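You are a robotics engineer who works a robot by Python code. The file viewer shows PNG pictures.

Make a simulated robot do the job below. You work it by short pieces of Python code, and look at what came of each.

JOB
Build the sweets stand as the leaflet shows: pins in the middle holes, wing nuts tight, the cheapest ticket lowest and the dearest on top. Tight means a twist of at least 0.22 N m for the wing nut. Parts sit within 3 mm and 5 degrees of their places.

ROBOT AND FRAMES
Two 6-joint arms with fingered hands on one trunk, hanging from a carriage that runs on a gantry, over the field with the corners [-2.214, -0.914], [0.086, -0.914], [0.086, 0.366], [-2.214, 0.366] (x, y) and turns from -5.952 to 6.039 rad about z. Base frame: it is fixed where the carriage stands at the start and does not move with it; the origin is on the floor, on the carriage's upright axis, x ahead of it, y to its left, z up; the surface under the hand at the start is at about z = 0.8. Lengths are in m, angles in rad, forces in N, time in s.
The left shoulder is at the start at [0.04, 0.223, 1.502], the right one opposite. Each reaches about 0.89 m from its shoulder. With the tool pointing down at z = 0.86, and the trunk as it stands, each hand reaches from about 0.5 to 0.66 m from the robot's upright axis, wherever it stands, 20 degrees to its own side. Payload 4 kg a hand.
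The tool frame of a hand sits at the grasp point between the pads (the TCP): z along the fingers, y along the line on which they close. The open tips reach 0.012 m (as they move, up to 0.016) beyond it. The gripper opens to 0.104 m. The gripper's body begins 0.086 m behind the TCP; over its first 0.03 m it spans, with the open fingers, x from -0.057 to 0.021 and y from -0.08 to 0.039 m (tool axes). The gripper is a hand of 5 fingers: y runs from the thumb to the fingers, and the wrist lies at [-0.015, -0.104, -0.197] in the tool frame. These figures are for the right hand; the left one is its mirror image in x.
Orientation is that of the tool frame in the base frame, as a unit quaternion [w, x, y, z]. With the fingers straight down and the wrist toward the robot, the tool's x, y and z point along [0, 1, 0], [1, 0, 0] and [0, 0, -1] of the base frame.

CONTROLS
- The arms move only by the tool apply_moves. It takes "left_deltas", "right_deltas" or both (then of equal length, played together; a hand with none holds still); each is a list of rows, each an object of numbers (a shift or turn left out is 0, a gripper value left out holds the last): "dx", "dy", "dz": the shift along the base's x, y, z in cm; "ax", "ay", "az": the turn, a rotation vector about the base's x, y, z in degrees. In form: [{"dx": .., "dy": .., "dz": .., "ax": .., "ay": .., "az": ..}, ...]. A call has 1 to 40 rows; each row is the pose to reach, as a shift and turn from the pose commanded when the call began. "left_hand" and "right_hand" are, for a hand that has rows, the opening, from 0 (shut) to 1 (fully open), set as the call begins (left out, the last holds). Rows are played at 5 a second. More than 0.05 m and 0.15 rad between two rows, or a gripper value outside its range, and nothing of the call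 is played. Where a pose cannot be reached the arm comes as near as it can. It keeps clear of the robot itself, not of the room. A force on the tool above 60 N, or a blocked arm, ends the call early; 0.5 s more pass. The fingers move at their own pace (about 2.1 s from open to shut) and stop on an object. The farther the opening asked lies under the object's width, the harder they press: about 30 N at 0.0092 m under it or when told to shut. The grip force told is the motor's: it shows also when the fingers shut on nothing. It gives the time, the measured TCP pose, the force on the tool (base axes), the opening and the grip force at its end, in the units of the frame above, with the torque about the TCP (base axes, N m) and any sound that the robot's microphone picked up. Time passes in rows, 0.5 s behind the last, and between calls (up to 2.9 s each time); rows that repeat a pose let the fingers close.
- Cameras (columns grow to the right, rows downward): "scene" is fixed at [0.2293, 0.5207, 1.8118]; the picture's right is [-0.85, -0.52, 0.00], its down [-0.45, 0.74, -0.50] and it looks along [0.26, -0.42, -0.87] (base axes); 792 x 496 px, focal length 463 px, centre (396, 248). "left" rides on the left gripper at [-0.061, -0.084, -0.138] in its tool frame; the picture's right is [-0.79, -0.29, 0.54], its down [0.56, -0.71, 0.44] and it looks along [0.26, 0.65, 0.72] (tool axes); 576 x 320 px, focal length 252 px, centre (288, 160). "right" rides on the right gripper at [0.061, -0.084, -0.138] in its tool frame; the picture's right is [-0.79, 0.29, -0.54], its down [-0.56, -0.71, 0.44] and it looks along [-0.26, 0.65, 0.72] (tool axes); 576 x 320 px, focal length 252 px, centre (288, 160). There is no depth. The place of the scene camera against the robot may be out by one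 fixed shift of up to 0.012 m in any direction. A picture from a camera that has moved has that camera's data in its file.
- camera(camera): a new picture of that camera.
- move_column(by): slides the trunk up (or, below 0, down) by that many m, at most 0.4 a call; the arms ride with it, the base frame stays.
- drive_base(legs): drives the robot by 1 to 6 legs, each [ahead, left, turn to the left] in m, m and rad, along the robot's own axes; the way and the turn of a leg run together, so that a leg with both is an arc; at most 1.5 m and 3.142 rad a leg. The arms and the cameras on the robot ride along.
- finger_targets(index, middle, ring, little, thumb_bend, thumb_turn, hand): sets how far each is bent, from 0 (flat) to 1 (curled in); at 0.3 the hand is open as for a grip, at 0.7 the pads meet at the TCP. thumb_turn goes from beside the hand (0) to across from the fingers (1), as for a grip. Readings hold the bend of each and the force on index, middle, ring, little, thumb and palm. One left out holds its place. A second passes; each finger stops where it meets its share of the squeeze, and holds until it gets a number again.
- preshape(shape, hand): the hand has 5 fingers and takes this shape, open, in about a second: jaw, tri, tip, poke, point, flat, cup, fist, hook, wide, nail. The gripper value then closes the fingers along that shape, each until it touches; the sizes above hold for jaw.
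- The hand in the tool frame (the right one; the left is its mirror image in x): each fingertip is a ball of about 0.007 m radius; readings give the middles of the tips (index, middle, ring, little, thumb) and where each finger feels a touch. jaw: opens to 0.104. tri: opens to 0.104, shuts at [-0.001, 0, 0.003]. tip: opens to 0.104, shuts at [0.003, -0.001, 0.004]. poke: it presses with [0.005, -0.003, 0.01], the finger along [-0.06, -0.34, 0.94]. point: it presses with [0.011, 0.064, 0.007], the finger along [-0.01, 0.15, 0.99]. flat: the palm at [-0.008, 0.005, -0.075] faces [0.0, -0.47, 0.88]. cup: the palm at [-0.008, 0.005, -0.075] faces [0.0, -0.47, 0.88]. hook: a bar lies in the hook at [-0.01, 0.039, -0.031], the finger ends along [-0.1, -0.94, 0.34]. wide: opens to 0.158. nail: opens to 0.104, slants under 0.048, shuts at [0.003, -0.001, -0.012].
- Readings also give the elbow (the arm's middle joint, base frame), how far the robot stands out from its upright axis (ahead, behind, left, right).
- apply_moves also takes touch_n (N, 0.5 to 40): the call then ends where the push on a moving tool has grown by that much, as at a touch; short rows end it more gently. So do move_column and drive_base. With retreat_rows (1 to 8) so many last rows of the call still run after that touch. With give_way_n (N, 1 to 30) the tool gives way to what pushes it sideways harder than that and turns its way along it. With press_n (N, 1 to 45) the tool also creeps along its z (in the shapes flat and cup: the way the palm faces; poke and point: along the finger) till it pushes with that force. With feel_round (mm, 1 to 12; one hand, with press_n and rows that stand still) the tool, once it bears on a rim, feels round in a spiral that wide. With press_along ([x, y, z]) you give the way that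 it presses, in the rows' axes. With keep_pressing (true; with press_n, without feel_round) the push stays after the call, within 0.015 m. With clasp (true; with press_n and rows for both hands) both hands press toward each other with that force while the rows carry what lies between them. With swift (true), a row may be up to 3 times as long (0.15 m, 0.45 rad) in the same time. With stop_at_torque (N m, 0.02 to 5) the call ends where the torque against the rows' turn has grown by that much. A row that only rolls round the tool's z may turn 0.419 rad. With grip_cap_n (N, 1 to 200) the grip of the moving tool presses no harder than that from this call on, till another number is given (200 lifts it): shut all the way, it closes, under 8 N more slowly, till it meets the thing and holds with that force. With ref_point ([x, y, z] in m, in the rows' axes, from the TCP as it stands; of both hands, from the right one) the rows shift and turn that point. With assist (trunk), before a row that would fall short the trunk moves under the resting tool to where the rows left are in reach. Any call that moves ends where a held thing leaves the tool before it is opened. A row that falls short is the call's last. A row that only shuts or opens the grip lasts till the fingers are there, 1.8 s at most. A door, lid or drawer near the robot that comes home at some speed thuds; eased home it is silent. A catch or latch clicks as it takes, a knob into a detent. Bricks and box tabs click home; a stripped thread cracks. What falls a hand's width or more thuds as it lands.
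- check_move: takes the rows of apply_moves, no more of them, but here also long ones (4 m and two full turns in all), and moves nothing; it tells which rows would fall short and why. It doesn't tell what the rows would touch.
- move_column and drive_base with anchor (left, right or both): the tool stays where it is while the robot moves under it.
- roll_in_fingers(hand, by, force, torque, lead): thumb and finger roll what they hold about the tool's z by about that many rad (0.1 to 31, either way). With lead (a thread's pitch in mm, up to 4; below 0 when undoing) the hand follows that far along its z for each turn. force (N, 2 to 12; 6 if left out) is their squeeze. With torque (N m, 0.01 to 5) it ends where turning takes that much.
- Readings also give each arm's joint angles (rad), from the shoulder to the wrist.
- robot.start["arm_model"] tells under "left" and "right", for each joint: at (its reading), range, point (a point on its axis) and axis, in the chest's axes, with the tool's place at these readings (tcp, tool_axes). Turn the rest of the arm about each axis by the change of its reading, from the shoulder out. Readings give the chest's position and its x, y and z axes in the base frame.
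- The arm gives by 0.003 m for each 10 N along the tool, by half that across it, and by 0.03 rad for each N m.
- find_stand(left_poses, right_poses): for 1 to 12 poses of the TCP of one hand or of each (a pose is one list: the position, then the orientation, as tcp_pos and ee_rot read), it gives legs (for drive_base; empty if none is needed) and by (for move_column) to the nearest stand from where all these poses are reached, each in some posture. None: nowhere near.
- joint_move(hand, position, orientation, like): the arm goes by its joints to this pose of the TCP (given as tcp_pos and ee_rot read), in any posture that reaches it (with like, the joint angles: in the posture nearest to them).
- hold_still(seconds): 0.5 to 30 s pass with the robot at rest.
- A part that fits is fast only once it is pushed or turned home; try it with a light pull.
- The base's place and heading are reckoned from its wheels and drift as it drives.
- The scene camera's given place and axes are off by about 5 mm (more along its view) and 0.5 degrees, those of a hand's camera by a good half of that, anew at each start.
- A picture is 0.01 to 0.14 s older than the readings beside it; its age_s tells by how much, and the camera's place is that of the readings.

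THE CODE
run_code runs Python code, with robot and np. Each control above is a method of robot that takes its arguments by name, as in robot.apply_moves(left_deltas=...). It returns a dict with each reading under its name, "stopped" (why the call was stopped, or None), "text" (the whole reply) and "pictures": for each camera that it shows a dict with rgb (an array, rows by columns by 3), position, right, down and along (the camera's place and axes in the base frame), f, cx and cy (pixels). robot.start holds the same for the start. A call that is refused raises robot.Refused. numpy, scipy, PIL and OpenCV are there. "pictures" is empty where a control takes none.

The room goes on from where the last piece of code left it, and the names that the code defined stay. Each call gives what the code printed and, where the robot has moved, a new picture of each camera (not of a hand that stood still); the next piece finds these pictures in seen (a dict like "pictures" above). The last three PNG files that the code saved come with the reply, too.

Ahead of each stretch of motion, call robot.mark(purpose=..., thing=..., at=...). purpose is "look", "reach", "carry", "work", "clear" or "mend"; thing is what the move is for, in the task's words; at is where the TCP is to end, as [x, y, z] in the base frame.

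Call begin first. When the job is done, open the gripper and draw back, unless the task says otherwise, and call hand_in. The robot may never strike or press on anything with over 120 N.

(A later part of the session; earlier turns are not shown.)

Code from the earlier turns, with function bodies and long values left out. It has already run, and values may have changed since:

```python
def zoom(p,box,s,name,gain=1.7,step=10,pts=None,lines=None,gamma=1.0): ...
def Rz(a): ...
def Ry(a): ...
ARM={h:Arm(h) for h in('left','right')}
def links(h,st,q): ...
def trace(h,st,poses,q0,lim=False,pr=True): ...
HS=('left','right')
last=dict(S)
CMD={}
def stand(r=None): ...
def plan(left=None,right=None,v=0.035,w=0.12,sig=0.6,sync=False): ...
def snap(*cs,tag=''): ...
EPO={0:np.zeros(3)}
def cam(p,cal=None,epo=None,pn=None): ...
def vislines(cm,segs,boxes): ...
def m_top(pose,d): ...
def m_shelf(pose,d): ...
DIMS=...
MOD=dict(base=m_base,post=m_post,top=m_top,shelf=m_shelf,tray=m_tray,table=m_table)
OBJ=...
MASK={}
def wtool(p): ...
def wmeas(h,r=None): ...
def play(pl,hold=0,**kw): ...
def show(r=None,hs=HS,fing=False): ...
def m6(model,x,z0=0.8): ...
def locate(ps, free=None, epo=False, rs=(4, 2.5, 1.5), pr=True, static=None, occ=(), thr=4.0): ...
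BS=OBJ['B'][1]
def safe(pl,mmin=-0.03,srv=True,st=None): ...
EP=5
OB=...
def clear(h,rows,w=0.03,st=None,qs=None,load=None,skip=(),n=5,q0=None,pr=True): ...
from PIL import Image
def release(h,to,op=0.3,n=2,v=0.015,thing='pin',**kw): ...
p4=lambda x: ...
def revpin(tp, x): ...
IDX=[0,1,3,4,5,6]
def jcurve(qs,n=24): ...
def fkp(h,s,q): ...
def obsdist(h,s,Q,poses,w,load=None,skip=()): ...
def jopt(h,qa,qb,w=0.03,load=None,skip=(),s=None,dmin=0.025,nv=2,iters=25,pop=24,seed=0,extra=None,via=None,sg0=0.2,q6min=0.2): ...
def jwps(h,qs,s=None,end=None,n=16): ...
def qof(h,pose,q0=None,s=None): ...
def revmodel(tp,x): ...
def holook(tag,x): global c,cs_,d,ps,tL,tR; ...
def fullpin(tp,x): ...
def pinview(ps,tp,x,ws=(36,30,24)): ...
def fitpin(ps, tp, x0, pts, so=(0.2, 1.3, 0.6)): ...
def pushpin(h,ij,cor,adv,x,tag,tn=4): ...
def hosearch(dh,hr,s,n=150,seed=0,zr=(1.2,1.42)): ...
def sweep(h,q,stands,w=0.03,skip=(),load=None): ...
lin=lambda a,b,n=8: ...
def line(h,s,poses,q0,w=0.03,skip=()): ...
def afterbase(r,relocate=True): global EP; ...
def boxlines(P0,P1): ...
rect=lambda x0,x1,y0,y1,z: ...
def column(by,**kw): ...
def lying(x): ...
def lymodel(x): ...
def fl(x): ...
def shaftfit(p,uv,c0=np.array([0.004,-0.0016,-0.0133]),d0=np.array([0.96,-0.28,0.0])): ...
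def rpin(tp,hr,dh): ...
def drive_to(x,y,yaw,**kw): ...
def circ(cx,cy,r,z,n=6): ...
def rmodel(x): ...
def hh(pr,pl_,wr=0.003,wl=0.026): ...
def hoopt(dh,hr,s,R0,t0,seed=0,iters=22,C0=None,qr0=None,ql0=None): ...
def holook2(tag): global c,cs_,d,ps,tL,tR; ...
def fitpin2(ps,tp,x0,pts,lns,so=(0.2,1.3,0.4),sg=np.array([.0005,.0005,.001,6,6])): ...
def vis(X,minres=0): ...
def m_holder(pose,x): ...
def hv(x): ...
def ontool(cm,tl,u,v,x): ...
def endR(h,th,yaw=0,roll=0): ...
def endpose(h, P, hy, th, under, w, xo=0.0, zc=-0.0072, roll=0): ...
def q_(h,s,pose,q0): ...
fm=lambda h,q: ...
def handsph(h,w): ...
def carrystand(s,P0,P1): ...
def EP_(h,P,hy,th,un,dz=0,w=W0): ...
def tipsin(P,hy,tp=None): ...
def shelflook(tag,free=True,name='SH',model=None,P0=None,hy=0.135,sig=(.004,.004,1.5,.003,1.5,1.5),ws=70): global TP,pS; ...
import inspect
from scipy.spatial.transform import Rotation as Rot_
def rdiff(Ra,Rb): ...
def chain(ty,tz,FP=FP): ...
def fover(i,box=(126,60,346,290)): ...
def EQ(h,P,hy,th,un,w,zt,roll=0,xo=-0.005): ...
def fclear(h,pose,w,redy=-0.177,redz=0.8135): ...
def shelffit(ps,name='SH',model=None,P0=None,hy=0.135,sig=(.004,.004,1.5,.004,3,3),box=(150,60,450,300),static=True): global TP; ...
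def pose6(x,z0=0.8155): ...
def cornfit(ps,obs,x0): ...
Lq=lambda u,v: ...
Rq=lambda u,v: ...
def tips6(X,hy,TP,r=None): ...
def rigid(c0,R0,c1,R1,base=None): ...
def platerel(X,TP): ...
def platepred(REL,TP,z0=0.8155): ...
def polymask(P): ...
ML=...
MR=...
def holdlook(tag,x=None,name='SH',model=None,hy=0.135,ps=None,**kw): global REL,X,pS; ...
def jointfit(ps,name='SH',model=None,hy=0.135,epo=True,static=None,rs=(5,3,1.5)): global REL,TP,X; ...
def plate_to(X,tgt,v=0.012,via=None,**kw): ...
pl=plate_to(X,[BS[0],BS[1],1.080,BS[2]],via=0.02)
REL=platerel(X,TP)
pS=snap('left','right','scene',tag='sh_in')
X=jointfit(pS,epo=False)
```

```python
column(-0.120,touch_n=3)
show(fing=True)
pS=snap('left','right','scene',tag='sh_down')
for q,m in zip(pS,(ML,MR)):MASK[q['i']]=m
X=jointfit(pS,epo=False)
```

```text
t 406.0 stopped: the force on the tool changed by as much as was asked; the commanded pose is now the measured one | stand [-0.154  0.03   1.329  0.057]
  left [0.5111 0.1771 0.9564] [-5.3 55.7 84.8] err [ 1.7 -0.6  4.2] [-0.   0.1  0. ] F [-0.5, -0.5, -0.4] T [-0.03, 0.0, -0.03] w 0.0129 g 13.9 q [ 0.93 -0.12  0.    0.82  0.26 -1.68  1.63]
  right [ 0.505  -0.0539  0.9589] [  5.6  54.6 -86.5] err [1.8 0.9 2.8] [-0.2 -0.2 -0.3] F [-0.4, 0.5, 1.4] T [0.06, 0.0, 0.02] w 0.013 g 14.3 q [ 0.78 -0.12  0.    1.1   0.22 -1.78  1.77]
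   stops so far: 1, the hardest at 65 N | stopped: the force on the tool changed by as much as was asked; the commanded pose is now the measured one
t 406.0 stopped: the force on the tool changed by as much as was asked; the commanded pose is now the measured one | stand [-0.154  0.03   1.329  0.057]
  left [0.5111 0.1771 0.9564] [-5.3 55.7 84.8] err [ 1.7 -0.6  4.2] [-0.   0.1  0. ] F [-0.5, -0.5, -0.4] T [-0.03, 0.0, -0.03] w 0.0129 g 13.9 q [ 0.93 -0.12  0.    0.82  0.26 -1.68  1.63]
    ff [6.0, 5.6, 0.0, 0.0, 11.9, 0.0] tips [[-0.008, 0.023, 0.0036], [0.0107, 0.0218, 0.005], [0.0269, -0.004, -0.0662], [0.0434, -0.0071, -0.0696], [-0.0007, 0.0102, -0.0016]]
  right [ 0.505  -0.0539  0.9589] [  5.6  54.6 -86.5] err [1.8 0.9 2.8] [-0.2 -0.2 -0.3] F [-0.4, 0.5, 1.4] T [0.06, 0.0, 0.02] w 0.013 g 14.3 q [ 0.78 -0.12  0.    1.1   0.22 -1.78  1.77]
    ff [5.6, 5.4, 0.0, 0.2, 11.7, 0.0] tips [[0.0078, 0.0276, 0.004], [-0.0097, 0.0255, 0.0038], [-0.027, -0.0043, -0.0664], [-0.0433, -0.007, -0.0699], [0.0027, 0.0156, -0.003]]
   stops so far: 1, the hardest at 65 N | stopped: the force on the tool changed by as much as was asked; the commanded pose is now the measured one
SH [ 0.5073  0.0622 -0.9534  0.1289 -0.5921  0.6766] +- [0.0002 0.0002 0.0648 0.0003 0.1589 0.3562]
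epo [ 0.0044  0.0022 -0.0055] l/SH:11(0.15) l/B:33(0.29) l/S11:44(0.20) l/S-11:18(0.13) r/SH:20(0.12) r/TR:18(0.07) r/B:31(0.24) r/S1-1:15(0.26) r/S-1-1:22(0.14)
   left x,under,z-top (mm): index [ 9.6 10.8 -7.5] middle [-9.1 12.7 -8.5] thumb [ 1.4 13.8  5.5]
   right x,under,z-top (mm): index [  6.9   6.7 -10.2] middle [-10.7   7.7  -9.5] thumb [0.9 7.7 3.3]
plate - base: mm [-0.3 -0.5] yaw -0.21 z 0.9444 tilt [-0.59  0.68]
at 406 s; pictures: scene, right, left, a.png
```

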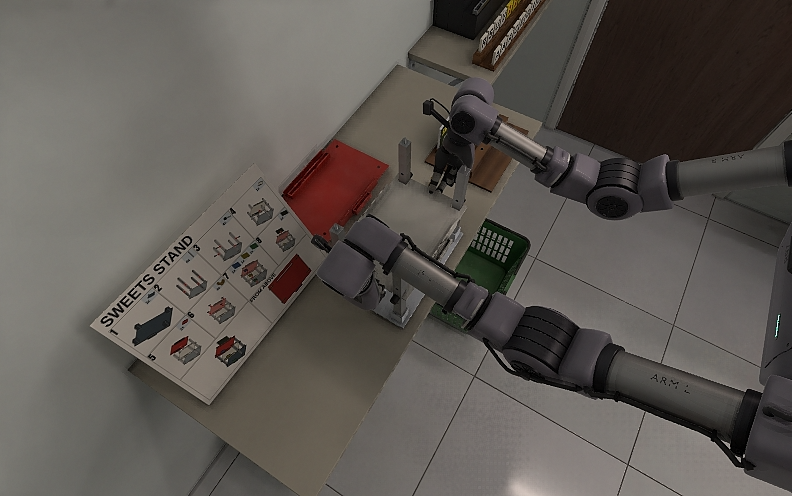

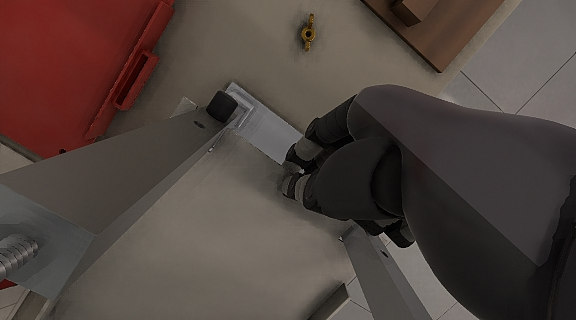

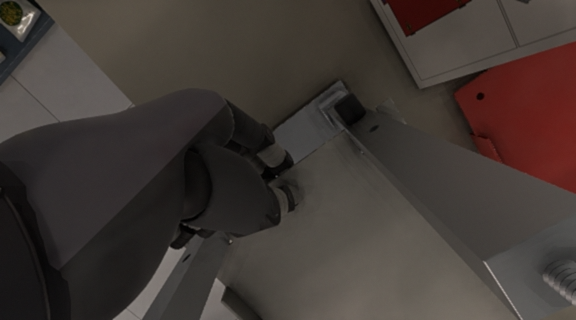

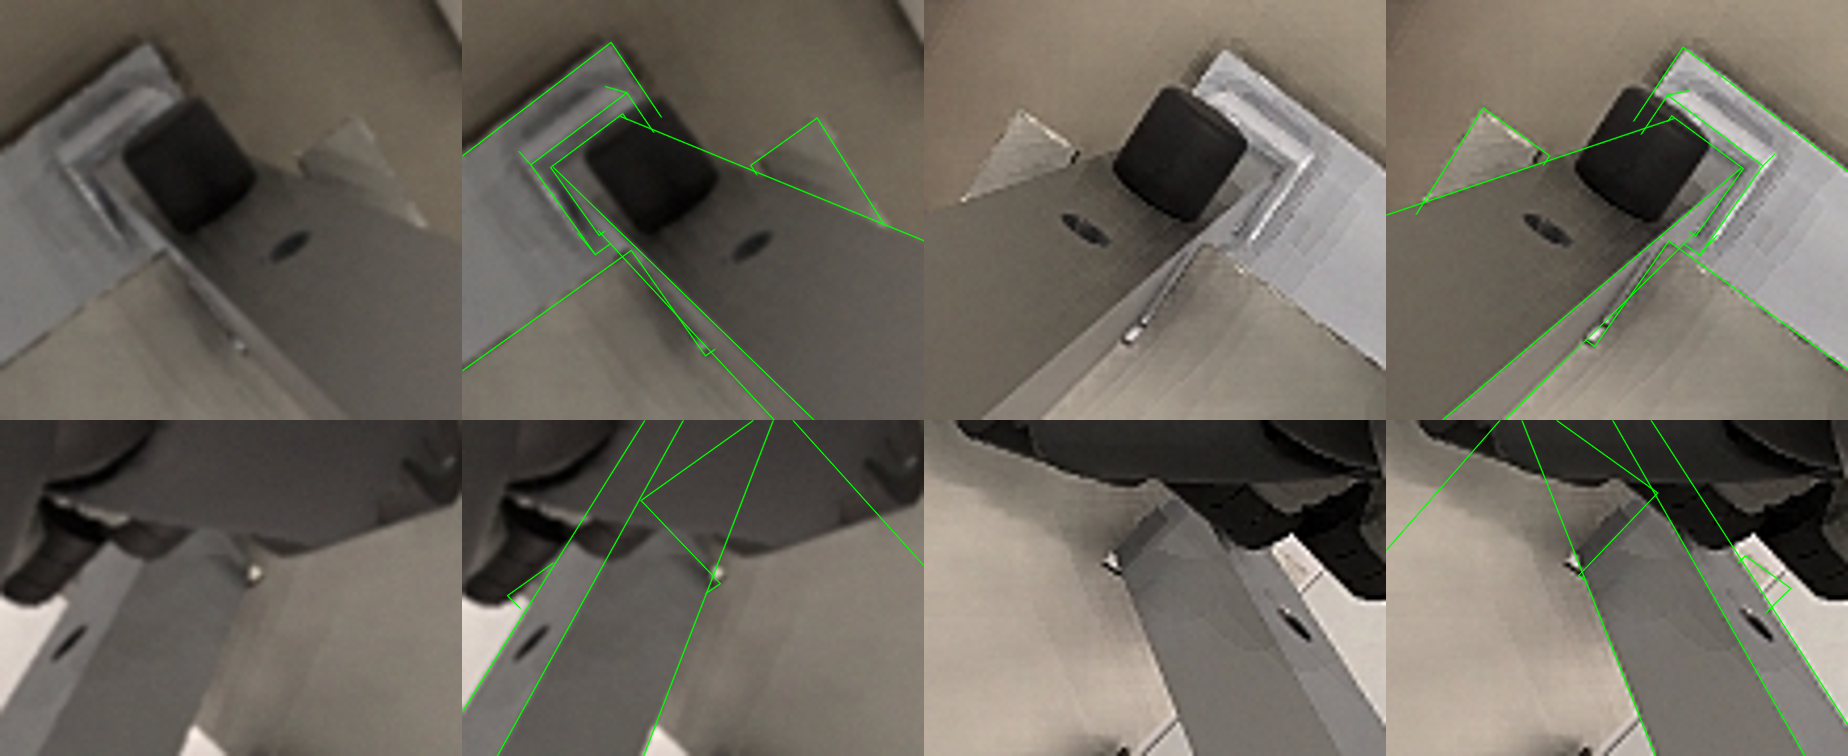

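```python
for k in OB:print(k,np.round(OB[k][0],3),np.round(OB[k][1],3),np.round(Rot_.from_matrix(OB[k][2]).as_euler('ZYX',degrees=True),0))
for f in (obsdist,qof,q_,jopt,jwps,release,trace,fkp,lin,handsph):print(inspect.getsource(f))
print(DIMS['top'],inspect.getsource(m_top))
```

```text
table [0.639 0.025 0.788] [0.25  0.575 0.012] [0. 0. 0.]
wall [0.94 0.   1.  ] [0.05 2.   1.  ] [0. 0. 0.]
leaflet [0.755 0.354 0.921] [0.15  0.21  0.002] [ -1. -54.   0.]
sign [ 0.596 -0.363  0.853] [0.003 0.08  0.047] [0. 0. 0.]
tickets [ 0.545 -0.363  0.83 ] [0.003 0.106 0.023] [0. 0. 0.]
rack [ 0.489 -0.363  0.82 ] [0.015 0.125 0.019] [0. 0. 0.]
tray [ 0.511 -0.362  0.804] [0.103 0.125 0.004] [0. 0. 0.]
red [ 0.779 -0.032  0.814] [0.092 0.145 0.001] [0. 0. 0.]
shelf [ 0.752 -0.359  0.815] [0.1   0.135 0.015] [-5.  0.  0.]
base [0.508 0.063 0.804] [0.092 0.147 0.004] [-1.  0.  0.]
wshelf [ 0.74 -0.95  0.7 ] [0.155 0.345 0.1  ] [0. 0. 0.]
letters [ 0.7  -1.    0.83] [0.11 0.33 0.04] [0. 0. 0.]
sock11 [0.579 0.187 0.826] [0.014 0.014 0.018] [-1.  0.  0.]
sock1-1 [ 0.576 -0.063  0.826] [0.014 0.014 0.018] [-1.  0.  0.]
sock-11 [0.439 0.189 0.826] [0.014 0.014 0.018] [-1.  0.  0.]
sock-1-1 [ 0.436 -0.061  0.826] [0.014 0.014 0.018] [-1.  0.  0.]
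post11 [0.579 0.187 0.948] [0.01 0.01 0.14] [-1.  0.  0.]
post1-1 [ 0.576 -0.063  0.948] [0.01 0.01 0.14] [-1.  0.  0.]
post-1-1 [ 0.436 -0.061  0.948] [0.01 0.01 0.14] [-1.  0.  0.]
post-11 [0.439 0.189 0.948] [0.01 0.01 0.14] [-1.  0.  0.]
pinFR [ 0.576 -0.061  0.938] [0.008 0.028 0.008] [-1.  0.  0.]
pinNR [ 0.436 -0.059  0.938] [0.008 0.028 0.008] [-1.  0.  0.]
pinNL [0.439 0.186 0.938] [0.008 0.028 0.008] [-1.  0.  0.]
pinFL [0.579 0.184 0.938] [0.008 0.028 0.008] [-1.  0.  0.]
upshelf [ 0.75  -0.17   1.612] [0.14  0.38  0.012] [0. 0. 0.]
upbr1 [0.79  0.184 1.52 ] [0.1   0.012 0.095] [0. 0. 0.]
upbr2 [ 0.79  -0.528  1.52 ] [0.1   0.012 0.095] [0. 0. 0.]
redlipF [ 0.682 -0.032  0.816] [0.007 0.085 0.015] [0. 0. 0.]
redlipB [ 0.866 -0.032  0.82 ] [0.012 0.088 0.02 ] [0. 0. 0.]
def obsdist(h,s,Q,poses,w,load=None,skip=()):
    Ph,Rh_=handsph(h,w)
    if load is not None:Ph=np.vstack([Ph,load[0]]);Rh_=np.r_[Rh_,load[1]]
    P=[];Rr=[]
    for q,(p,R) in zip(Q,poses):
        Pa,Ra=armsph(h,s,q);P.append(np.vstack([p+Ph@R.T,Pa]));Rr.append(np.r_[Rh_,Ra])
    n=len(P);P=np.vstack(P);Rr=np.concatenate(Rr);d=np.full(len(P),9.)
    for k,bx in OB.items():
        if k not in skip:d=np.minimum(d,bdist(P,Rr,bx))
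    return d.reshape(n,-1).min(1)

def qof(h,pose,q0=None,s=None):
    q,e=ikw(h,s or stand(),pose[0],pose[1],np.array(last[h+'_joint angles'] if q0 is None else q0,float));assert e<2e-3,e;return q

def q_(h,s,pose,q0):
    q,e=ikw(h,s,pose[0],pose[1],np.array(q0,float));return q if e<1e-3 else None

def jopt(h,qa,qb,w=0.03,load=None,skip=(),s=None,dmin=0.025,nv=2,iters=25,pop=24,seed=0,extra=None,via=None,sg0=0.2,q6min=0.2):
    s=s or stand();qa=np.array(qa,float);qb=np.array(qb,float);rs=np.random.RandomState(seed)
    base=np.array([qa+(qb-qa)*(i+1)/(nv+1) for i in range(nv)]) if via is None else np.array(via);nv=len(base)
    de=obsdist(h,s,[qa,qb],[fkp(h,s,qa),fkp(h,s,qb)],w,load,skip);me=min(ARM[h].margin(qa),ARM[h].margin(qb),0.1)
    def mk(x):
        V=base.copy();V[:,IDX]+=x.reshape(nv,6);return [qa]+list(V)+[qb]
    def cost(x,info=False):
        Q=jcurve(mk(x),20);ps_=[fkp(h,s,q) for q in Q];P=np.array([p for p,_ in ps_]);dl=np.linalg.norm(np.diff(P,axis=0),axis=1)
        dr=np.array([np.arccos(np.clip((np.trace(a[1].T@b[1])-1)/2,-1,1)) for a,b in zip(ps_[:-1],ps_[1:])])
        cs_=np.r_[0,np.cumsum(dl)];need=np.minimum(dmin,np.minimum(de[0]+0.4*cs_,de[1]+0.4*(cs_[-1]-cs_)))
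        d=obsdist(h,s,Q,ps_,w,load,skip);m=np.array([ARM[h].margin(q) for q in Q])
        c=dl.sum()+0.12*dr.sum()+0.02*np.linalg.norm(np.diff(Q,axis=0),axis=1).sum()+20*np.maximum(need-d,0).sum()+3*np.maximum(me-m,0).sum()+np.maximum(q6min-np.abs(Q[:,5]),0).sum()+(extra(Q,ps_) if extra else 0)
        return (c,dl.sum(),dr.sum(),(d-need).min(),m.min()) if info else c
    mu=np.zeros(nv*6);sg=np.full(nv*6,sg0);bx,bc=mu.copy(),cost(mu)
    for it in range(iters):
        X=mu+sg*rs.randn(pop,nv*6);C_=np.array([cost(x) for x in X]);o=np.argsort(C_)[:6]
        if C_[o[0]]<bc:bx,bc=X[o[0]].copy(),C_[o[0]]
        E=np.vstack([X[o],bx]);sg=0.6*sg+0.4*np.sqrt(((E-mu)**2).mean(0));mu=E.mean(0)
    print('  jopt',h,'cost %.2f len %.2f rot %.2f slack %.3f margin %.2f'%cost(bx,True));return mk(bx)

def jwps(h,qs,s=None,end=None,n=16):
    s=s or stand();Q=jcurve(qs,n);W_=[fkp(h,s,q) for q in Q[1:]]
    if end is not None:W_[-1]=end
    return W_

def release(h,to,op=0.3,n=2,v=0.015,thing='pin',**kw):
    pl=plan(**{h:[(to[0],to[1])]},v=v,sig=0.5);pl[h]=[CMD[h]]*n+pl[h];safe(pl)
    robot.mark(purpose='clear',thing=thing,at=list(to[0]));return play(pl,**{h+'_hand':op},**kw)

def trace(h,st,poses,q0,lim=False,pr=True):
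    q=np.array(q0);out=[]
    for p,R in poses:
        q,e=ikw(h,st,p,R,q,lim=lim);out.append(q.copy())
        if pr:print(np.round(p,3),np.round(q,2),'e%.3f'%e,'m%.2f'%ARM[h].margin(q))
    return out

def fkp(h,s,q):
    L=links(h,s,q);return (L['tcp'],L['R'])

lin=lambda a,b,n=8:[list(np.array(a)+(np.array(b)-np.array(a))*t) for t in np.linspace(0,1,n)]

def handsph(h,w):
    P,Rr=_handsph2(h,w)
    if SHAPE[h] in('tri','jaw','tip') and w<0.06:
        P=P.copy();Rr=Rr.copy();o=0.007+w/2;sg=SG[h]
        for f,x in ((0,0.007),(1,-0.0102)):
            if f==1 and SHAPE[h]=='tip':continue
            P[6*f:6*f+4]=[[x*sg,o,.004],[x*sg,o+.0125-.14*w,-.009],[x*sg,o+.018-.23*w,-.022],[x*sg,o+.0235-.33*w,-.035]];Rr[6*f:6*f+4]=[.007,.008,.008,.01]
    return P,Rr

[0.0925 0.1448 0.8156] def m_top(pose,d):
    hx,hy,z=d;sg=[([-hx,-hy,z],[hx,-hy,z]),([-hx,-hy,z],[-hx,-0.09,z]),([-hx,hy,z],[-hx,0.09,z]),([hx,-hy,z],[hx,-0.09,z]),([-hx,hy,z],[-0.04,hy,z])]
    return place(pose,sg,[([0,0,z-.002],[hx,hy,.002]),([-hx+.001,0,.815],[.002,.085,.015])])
at 406 s; pictures: none, as the robot has not moved
```

```python
OB['shelf']=([BS[0]-0.006,BS[1],0.944],[0.098,0.09,0.016],Rz(BS[2]));OB['shelf2']=([BS[0],BS[1],0.943],[0.092,0.135,0.0015],Rz(BS[2]))
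OBJ['SH2']=['shelf',None,0,0];del OBJ['SH2']
S0=stand();print(S0)
def Rdn(psi,tilt=0):
    y=np.array([np.cos(np.radians(psi)),np.sin(np.radians(psi)),0]);z=np.array([0,0,-1.]);return np.c_[np.cross(y,z),y,z]@Ry(tilt)
for zt in (1.33,1.29):
  for psi in (20,30,40,50):
    for yA in (0.0,-0.03):
        sA=[0.078,yA,zt,0];P=(np.array([0.765,-0.085,0.8135+0.011]),Rdn(psi))
        q=q_('right',sA,P,[0.7,-0.1,0,0.9,0,-1.3,0])
        if q is None:print(zt,psi,yA,None);continue
        print(zt,psi,yA,np.round(q,2),'m%.2f'%ARM['right'].margin(q),np.round(obsdist('right',sA,[q],[P],0.085,None,('red','table')),3))
```

```text
[-0.154, 0.0305, 1.3289, 0.05743450921741232]
1.33 20 0.0 [ 0.75 -0.25  0.    0.65 -0.05 -0.78 -0.21] m-0.05 [-0.024]
1.33 20 -0.03 [ 0.78 -0.29  0.    0.56 -0.12 -0.73 -0.14] m-0.09 [-0.021]
1.33 30 0.0 [ 0.8  -0.22  0.    0.61  0.13 -0.82 -0.47] m-0.02 [-0.004]
1.33 30 -0.03 [ 0.83 -0.26  0.    0.52  0.07 -0.76 -0.42] m-0.06 [-0.002]
1.33 40 0.0 [ 0.88 -0.19  0.    0.47  0.3  -0.84 -0.73] m0.01 [0.01]
1.33 40 -0.03 [ 0.95 -0.23  0.    0.33  0.28 -0.75 -0.7 ] m-0.03 [0.016]
1.33 50 0.0 None
1.33 50 -0.03 None
1.29 20 0.0 [ 0.71 -0.26  0.    0.85 -0.07 -0.94 -0.22] m-0.06 [-0.026]
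1.29 20 -0.03 [ 0.73 -0.31  0.    0.78 -0.13 -0.9  -0.17] m-0.11 [-0.023]
1.29 30 0.0 [ 0.75 -0.23  0.    0.82  0.09 -0.98 -0.44] m-0.03 [-0.007]
1.29 30 -0.03 [ 0.77 -0.28  0.    0.76  0.04 -0.94 -0.4 ] m-0.08 [-0.005]
1.29 40 0.0 [ 0.8  -0.2   0.    0.75  0.24 -1.02 -0.66] m0.00 [0.008]
1.29 40 -0.03 [ 0.82 -0.25  0.    0.69  0.19 -0.98 -0.63] m-0.05 [0.012]
1.29 50 0.0 [ 0.89 -0.17  0.    0.61  0.38 -1.05 -0.88] m0.03 [0.022]
1.29 50 -0.03 [ 0.92 -0.22  0.    0.54  0.34 -1.   -0.85] m-0.02 [0.027]
at 406 s; pictures: none, as the robot has not moved
```

```python
for zt in (1.33,):
  for psi in (25,32,40):
    for yA in (0.0,-0.02):
        sA=[0.078,yA,zt,0];P=(np.array([0.760,-0.118,0.8135+0.011]),Rdn(psi))
        q=q_('right',sA,P,[0.7,-0.1,0,0.9,0,-1.3,0])
        if q is None:print(zt,psi,yA,None);continue
        print(zt,psi,yA,np.round(q,2),'m%.2f'%ARM['right'].margin(q),np.round(obsdist('right',sA,[q],[P],0.085,None,('red','table','redlipF')),3))
sA=[0.078,-0.01,1.329,0];sB=[0.078,-0.335,1.329,0]
ql=np.array(last['left_joint angles']);SW=lin(S0,sA,7)+lin(sA,sB,12)[1:]
def swmin(h,q,SW,w=0.06,skip=()):return min(obsdist(h,s,[q],[fkp(h,s,q)],w,None,skip)[0] for s in SW)
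for dq1,dq4,dq6 in [(0.1,0.5,-0.25),(0.15,0.45,-0.25),(0.2,0.5,-0.25),(0.25,0.4,-0.25),(0.15,0.6,-0.25),(0.2,0.65,-0.25),(0.3,0.55,-0.25)]:
    q=ql+[dq1,0.03,0,dq4,0,dq6,0];print(dq1,dq4,np.round(fkp('left',sA,q)[0],3),np.round(links('left',sA,q)['el'],3),round(swmin('left',q,SW),3))
```

```text
1.33 25 0.0 [ 0.72 -0.18  0.    0.75  0.1  -0.87 -0.4 ] m0.02 [0.012]
1.33 25 -0.02 [ 0.73 -0.22  0.    0.72  0.06 -0.84 -0.37] m-0.02 [0.014]
1.33 32 0.0 [ 0.75 -0.16  0.    0.71  0.21 -0.9  -0.57] m0.04 [0.025]
1.33 32 -0.02 [ 0.77 -0.19  0.    0.68  0.18 -0.87 -0.54] m0.01 [0.027]
1.33 40 0.0 [ 0.81 -0.14  0.    0.62  0.34 -0.92 -0.76] m0.06 [0.037]
1.33 40 -0.02 [ 0.83 -0.17  0.    0.59  0.3  -0.9  -0.73] m0.03 [0.038]
0.1 0.5 [0.77  0.129 1.178] [0.427 0.182 1.178] 0.01
0.15 0.45 [0.777 0.129 1.194] [0.434 0.182 1.193] -0.007
0.2 0.5 [0.782 0.129 1.244] [0.441 0.182 1.209] -0.031
0.25 0.4 [0.789 0.128 1.243] [0.446 0.182 1.225] -0.04
0.15 0.6 [0.773 0.131 1.245] [0.434 0.182 1.193] -0.015
0.2 0.65 [0.773 0.132 1.295] [0.441 0.182 1.209] -0.019
0.3 0.55 [0.783 0.13  1.328] [0.451 0.182 1.242] -0.035
at 406 s; pictures: none, as the robot has not moved
```

```python
from scipy.optimize import minimize
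sA=[0.078,-0.015,1.329,0];SW=lin(S0,sA,5)+lin(sA,sB,9)[1:]
def cst(x):
    q=ql.copy();q[IDX]+=x;d=np.array([obsdist('left',s,[q],[fkp('left',s,q)],0.06)[0] for s in SW])
    return 0.5*x@x+400*(np.maximum(0.033-d,0)**2).sum()*10+10*max(0.08-ARM['left'].margin(q),0)
res=[]
for x0 in ([0.1,0,0.4,0,0,0],[0.2,0,0.2,0,0.3,0],[0.2,0,0.9,0,-0.1,0]):
    r=minimize(cst,x0,method='Powell',options=dict(maxfev=500,xtol=1e-2,ftol=1e-2));q=ql.copy();q[IDX]+=r.x;res.append((r.fun,q))
    print(round(r.fun,2),np.round(q,2),round(swmin('left',q,SW),3),np.round(fkp('left',sA,q)[0],3),np.round(fkp('left',sA,q)[1][:,2],2))
```

```text
0.07 [ 1.05 -0.12  0.    1.14  0.37 -1.68  1.63] 0.034 [0.811 0.071 1.164] [ 0.17 -0.9  -0.4 ]
0.57 [ 2.   -0.12  0.    0.82  0.26 -1.68  1.63] 0.034 [0.745 0.092 1.701] [ 0.48 -0.83 -0.29]
0.48 [ 1.89 -0.12  0.    1.01  0.26 -1.64  1.62] 0.033 [0.745 0.093 1.704] [ 0.5  -0.84 -0.21]
at 406 s; pictures: none, as the robot has not moved
```

```python
qLup=res[0][1].copy()
for h in HS:CMD[h]=wmeas(h)
eyB=Rz(BS[2])@[0,1,0]
outL=(CMD['left'][0]+0.042*eyB+[0,0,0.004],CMD['left'][1]);outR=(CMD['right'][0]-0.042*eyB+[0,0,0.004],CMD['right'][1])
qoL=qof('left',outL);qoR=qof('right',outR)
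PRESS=(np.array([0.760,-0.118,0.8135+0.011]),Rdn(36))
preA=(np.array([0.74,-0.255,0.965]),Rdn(25));qpre=q_('right',sA,preA,[0.7,-0.1,0,0.9,0,-1.3,-0.5]);print(np.round(qpre,2),swmin('right',qpre,lin(S0,sA,12),0.085))
JL=jopt('left',qoL,qLup,w=0.06,iters=15);JR=jopt('right',qoR,qpre,w=0.07,iters=15)
pl=plan(left=[(*outL,0.014)]+jwps('left',JL),right=[(*outR,0.014)]+jwps('right',JR),v=0.035,w=0.14)
for h in HS:pl[h]=[CMD[h]]*4+pl[h]
safe(pl)
for h in HS:clear(h,pl[h][6:],0.06,skip=('shelf2',));clear(h,pl[h][9:],0.06)
print(len(pl['left']))
for h in HS:print(np.round([r[0] for r in pl[h]],3)[3::2])
```

```text
[ 0.66  0.03  0.    1.35  0.29 -1.41 -0.41] 0.047252547004909384
  jopt left cost 0.44 len 0.33 rot 0.72 slack 0.006 margin 0.08
  jopt right cost 0.40 len 0.09 rot 2.20 slack 0.015 margin 0.16
  left 26 rows m 0.08 |q6| 1.59 dq 0.11 end [ 1.05 -0.12  0.    1.14  0.37 -1.68  1.63]
  right 26 rows m 0.08 |q6| 1.41 dq 0.14 end [ 0.66  0.03  0.    1.35  0.29 -1.41 -0.41]
  clear left shelf-hand24 22mm@0; post11-hand6 30mm@16; post-11-hand19 32mm@0; pinNL-hand19 33mm@0; pinFL-hand1 42mm@0
  clear left post11-hand6 30mm@13; shelf2-hand0 34mm@0; shelf-hand24 45mm@0; pinFL-hand0 47mm@0; post-11-hand25 54mm@0
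  clear right shelf-hand24 29mm@0; post-1-1-hand19 38mm@0; pinNR-hand19 38mm@0; pinFR-hand0 46mm@0; post1-1-hand0 47mm@0
  clear right shelf2-hand24 41mm@0; post-1-1-hand24 49mm@0; pinFR-hand0 49mm@0; shelf-hand24 56mm@0; post1-1-hand3 56mm@16
26
[[0.511 0.177 0.956]
 [0.511 0.182 0.957]
 [0.511 0.199 0.958]
 [0.513 0.219 0.962]
 [0.532 0.252 0.979]
 [0.552 0.281 1.008]
 [0.571 0.286 1.048]
 [0.585 0.27  1.089]
 [0.592 0.244 1.126]
 [0.591 0.208 1.154]
 [0.578 0.168 1.163]
 [0.573 0.158 1.164]]
[[ 0.505 -0.054  0.959]
 [ 0.505 -0.061  0.96 ]
 [ 0.505 -0.087  0.962]
 [ 0.509 -0.107  0.965]
 [ 0.515 -0.124  0.967]
 [ 0.52  -0.14   0.969]
 [ 0.526 -0.153  0.972]
 [ 0.53  -0.163  0.973]
 [ 0.531 -0.169  0.971]
 [ 0.528 -0.171  0.968]
 [ 0.522 -0.171  0.965]
 [ 0.521 -0.171  0.965]]
at 406 s; pictures: scene
```

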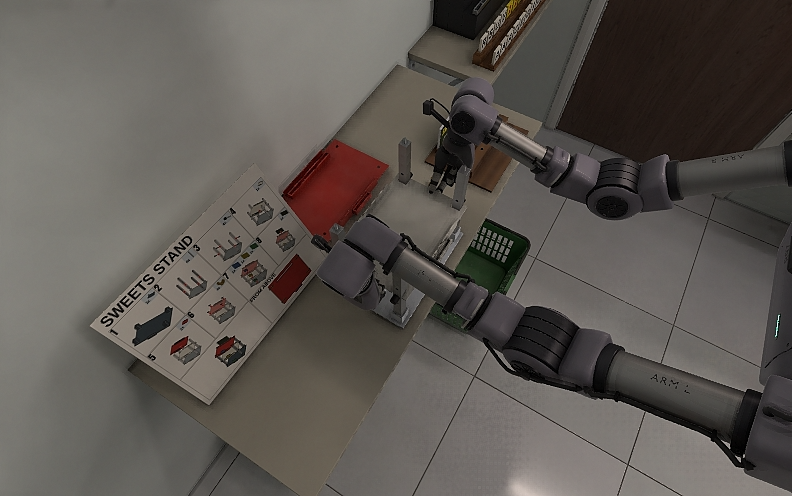

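```python
robot.mark(purpose='clear',thing='shelf',at=list(pl['right'][-1][0]))
part1={h:pl[h][:9] for h in HS};part2={h:pl[h][9:] for h in HS}
play(pl,left_hand=0.62,right_hand=0.68);show(fing=True)
pS=snap('left','right','scene',tag='sh_done')
```

```text
t 414.3 stopped: None | stand [-0.154  0.03   1.329  0.057]
  left [0.5704 0.158  1.1619] [-50.1  51.4  47.2] err [-2.4 -0.2 -2.2] [-0.2 -0.   0. ] F [0.5, 0.1, 0.5] T [0.02, -0.03, 0.0] w 0.0641 g 0.1 q [ 1.02 -0.13  0.    1.19  0.37 -1.7   1.64]
    ff [0.1, 0.1, 0.0, 0.0, 0.0, 0.0] tips [[-0.0089, 0.0392, 0.0043], [0.01, 0.0396, 0.0042], [0.0265, -0.0071, -0.0553], [0.0422, -0.0101, -0.0615], [0.0003, -0.0402, 0.0032]]
  right [ 0.5195 -0.1711  0.9649] [-0.2  0.  28.3] err [-1.2 -0.  -0. ] [-0.2 -0.   0.1] F [-0.1, -0.3, 0.4] T [0.04, 0.0, -0.02] w 0.0708 g 0.0 q [ 0.64  0.04  0.    1.37  0.3  -1.42 -0.41]
    ff [0.1, 0.0, 0.1, 0.0, 0.1, 0.1] tips [[0.0097, 0.0425, 0.004], [-0.0099, 0.0425, 0.0035], [-0.026, -0.0072, -0.0545], [-0.0419, -0.0097, -0.0613], [-0.0005, -0.043, 0.003]]
   stops so far: 1, the hardest at 65 N
at 414 s; pictures: scene, right, left
```

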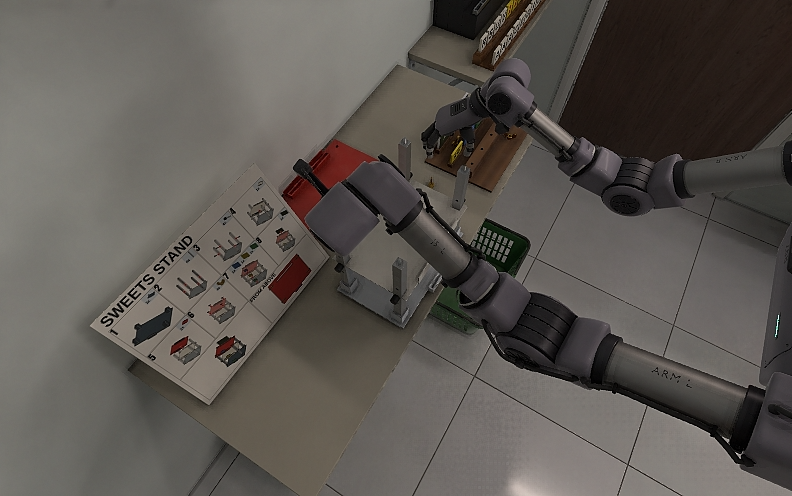

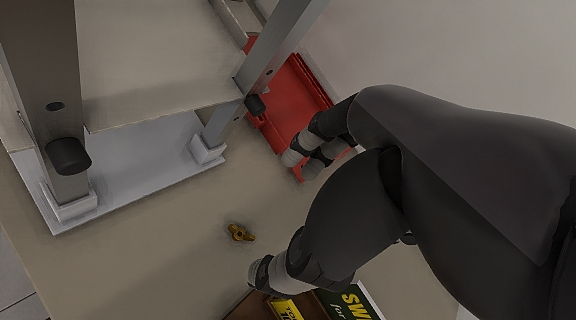

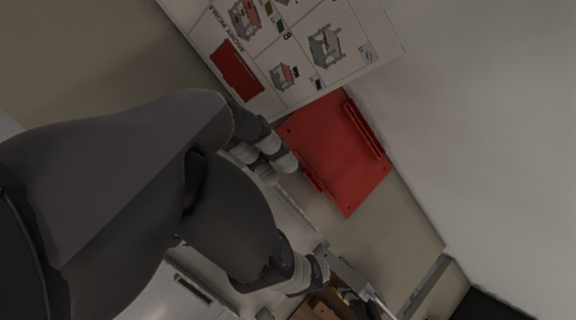

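```python
S0=stand()
print([round(swmin(h,np.array(last[h+'_joint angles']),lin(S0,sA,14),0.07),3) for h in HS],swmin('left',np.array(last['left_joint angles']),lin(sA,sB,14),0.07))
Image.fromarray(zoom(cam(pS[1]),(0,40,300,240),4,None,step=0,gain=1.8)).save('a.png')
robot.mark(purpose='reach',thing='red top',at=list(PRESS[0]))
drive_to(sA[0]-0.003,sA[1]-0.001,0.004)
pS=snap('left','right','scene',tag='atA')
OBJ['SH3']=['shelf6',None,0,0];del OBJ['SH3']
locate(pS,epo=True,static=['T','B','TR','S11','S1-1','S-1-1','S-11']);
for h in HS:CMD[h]=wmeas(h)
show()
```

```text
[np.float64(0.03), np.float64(0.055)] 0.031061876986215438
t 416.4 stopped: None | stand [ 0.076 -0.016  1.329  0.006]
  left [0.806  0.0741 1.1635] [-50.   51.5  44.3] err [0. 0. 0.] [0. 0. 0.] F [0.8, -0.7, -0.2] T [0.0, 0.01, -0.02] w 0.0641 g 0.0 q [ 1.02 -0.12  0.    1.19  0.37 -1.7   1.64]
  right [ 0.737  -0.2527  0.9659] [ 0.1 -0.1 25.3] err [0. 0. 0.] [0. 0. 0.] F [0.8, 0.1, -0.3] T [-0.05, 0.0, -0.03] w 0.0708 g 0.1 q [ 0.64  0.04  0.    1.37  0.3  -1.42 -0.41]
   stops so far: 1, the hardest at 65 N
epo [ 0.0031  0.0002 -0.0076] r/T:19(0.35)
t 416.4 stopped: None | stand [ 0.076 -0.016  1.329  0.006]
  left [0.8049 0.0715 1.1635] [-50.   51.5  44.1] err [0. 0. 0.] [0. 0. 0.] F [0.8, -0.7, -0.2] T [0.0, 0.01, -0.02] w 0.0641 g 0.0 q [ 1.02 -0.12  0.    1.19  0.37 -1.7   1.64]
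  right [ 0.7352 -0.2552  0.9659] [ 0.1 -0.1 25.1] err [0. 0. 0.] [0. 0. 0.] F [0.8, 0.1, -0.3] T [-0.05, 0.0, -0.03] w 0.0708 g 0.1 q [ 0.64  0.04  0.    1.37  0.3  -1.42 -0.41]
   stops so far: 1, the hardest at 65 N
at 416 s; pictures: scene, right, left, a.png
```

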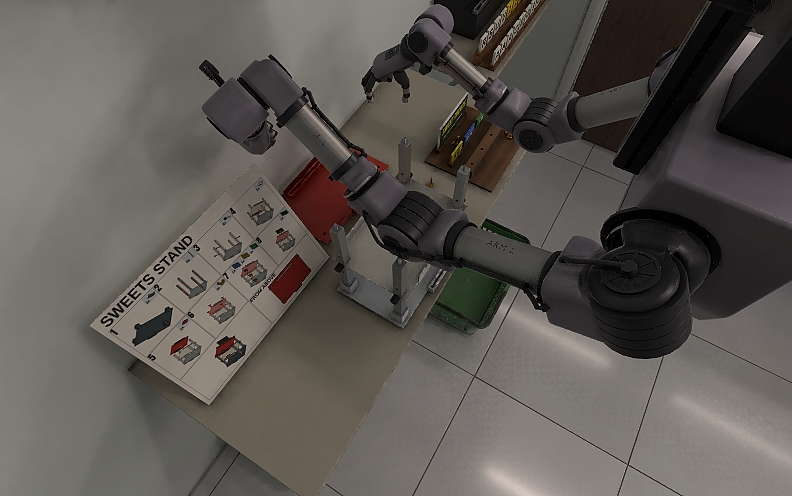

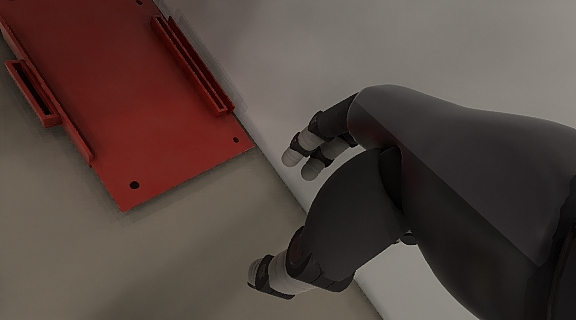

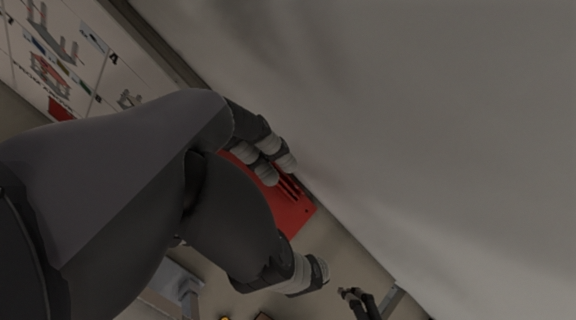

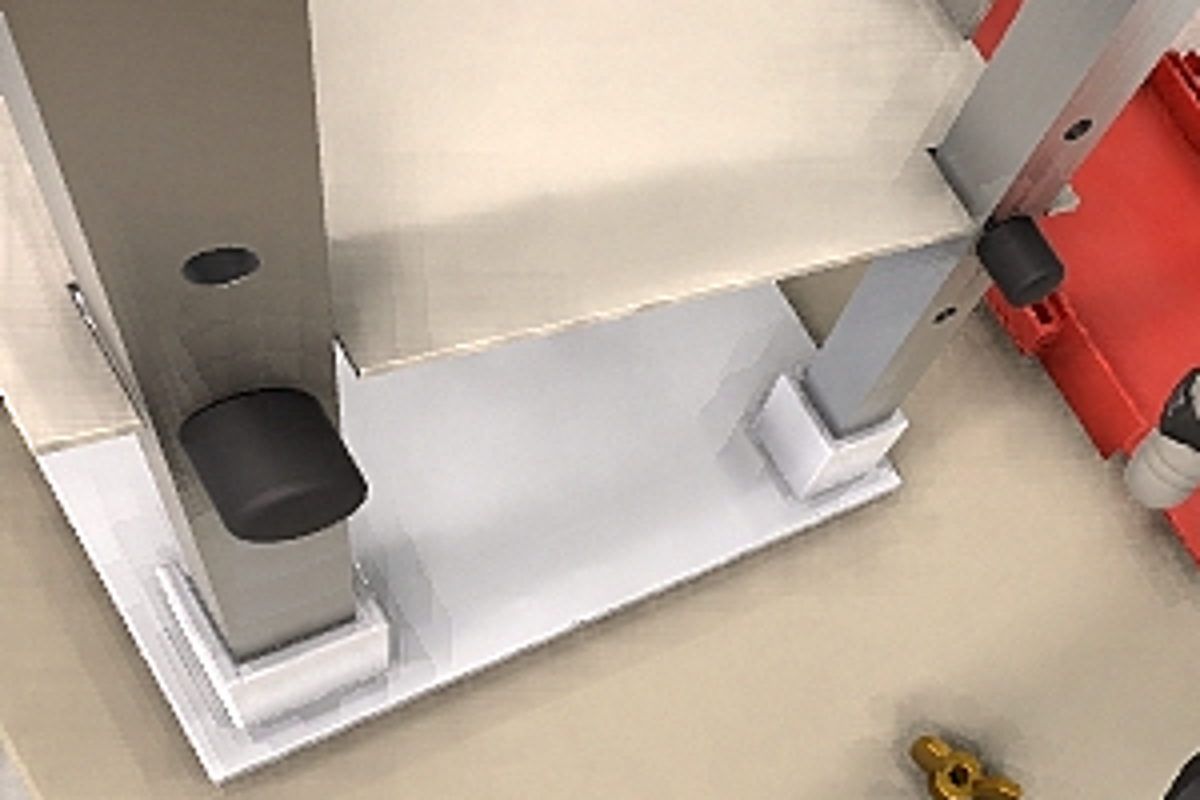

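```python
PRESS=(np.array([0.762,-0.120,0.8135+0.011]),Rdn(36))
hov=(PRESS[0]+[0,0,0.012],PRESS[1])
pl=plan(right=[(PRESS[0]+[-0.005,-0.03,0.06],Rdn(34)),(*hov,0.02)],v=0.035);safe(pl);clear('right',pl['right'],0.072)
play(pl)
pl=plan(right=[(PRESS[0]-[0,0,0.007],PRESS[1])],v=0.004);play(pl,touch_n=10);show(hs=['right'],fing=True)
pS=snap('right','scene',tag='press')
```

```text
right 10 rows m 0.03 |q6| 0.94 dq 0.11 end [ 0.79 -0.17  0.    0.69  0.24 -0.94 -0.63]
  clear right red-hand0 9mm@9; table-hand0 24mm@9; post1-1-arm2 36mm@9; post-1-1-arm8 37mm@9; redlipF-hand24 40mm@9
t 420.7 stopped: stopped in row 7 (right hand): the force on the tool changed by as much as was asked; the commanded pose now lies on the row's line, as far along as the tool got | stand [ 0.076 -0.016  1.329  0.006]
  right [ 0.7639 -0.1218  0.827 ] [-0.3 -0.  35.8] err [0. 0. 0.] [0. 0. 0.] F [0.2, -1.0, 2.0] T [0.01, -0.12, -0.02] w 0.0709 g 0.1 q [ 0.79 -0.17  0.    0.65  0.25 -0.9  -0.64]
    ff [0.0, 1.8, 0.1, 0.0, 0.0, 0.1] tips [[0.0083, 0.0422, 0.003], [-0.0102, 0.0428, 0.0042], [-0.026, -0.0072, -0.0545], [-0.0419, -0.0097, -0.0613], [-0.0005, -0.043, 0.003]]
   stops so far: 1, the hardest at 65 N | stopped in row 7 (right hand): the force on the tool changed by as much as was asked; the commanded pose now lies on the row's line, as far along as the tool got
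at 421 s; pictures: scene, right
```

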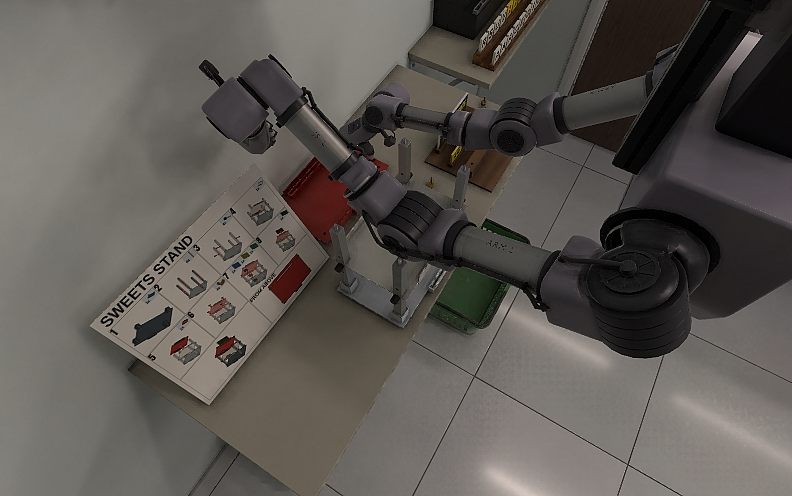

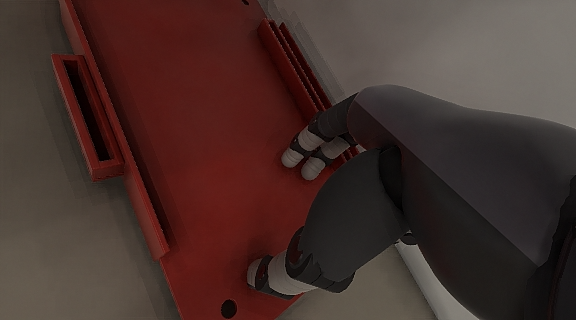

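```python
robot.mark(purpose='carry',thing='red top',at=[0.733,-0.435,0.824])
pl=plan(right=[(CMD['right'][0]-[0,0,0.0042],CMD['right'][1])],v=0.003);play(pl);show(hs=['right'],fing=True)
pT0=snap('right','scene',tag='press2')
```

```text
t 421.7 stopped: None | stand [ 0.076 -0.016  1.328  0.006]
  right [ 0.7644 -0.1202  0.8247] [-0.2 -0.4 35.9] err [0.5 1.6 1.9] [ 0.3 -0.3  0.1] F [-1.2, -0.4, 6.9] T [0.12, -0.16, -0.01] w 0.0708 g 0.1 q [ 0.79 -0.17  0.    0.65  0.26 -0.89 -0.65]
    ff [1.9, 4.5, 0.1, 0.1, 1.2, 0.1] tips [[0.0083, 0.0422, 0.003], [-0.0098, 0.0427, 0.0027], [-0.026, -0.0072, -0.0545], [-0.0419, -0.0097, -0.0613], [-0.0003, -0.0436, 0.0031]]
   stops so far: 1, the hardest at 65 N
at 422 s; pictures: scene
```

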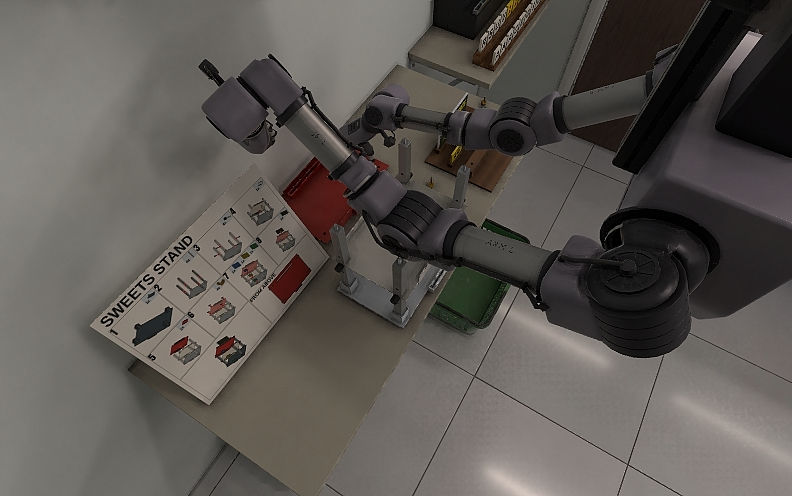

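```python
p0,R0=CMD['right']
pl=plan(right=[(p0+[-0.001,0,-0.002],R0),(p0+[-0.027,0.004,-0.0025],R0)],v=0.007);safe(pl);d=clear('right',pl['right'],0.072,skip=('red','table','redlipF'))
assert d>0.015
play(pl);show(hs=['right'],fing=True)
pT1=snap('right','scene',tag='drag1')
Image.fromarray(np.hstack([zoom(cam(q),(0,0,400,320),2.2,None,step=0,gain=2) for q in(pT0[0],pT1[0])])).save('a.png')
```

```text
right 7 rows m 0.02 |q6| 0.87 dq 0.07 end [ 0.66 -0.18  0.    0.86  0.21 -0.98 -0.62]
  clear right post1-1-arm2 27mm@6; post-1-1-arm7 29mm@6; pinFR-hand40 36mm@6; redlipB-hand8 37mm@0; shelf2-hand40 39mm@6
t 423.6 stopped: None | stand [ 0.077 -0.016  1.328  0.006]
  right [ 0.7397 -0.1181  0.8261] [-0.5 -0.1 35.8] err [ 2.8 -0.3  5.8] [-0.1 -0.2  0. ] F [0.7, -1.8, 13.0] T [0.15, -0.02, -0.06] w 0.0585 g 7.9 q [ 0.66 -0.19  0.    0.89  0.2  -1.   -0.62]
    ff [7.2, 0.0, 0.1, 0.0, 5.4, 0.1] tips [[0.0088, 0.0392, 0.0037], [-0.0101, 0.0373, 0.0032], [-0.026, -0.0074, -0.0572], [-0.0417, -0.0105, -0.0653], [0.0004, -0.031, 0.0031]]
   stops so far: 1, the hardest at 65 N
at 424 s; pictures: scene, right, a.png
```

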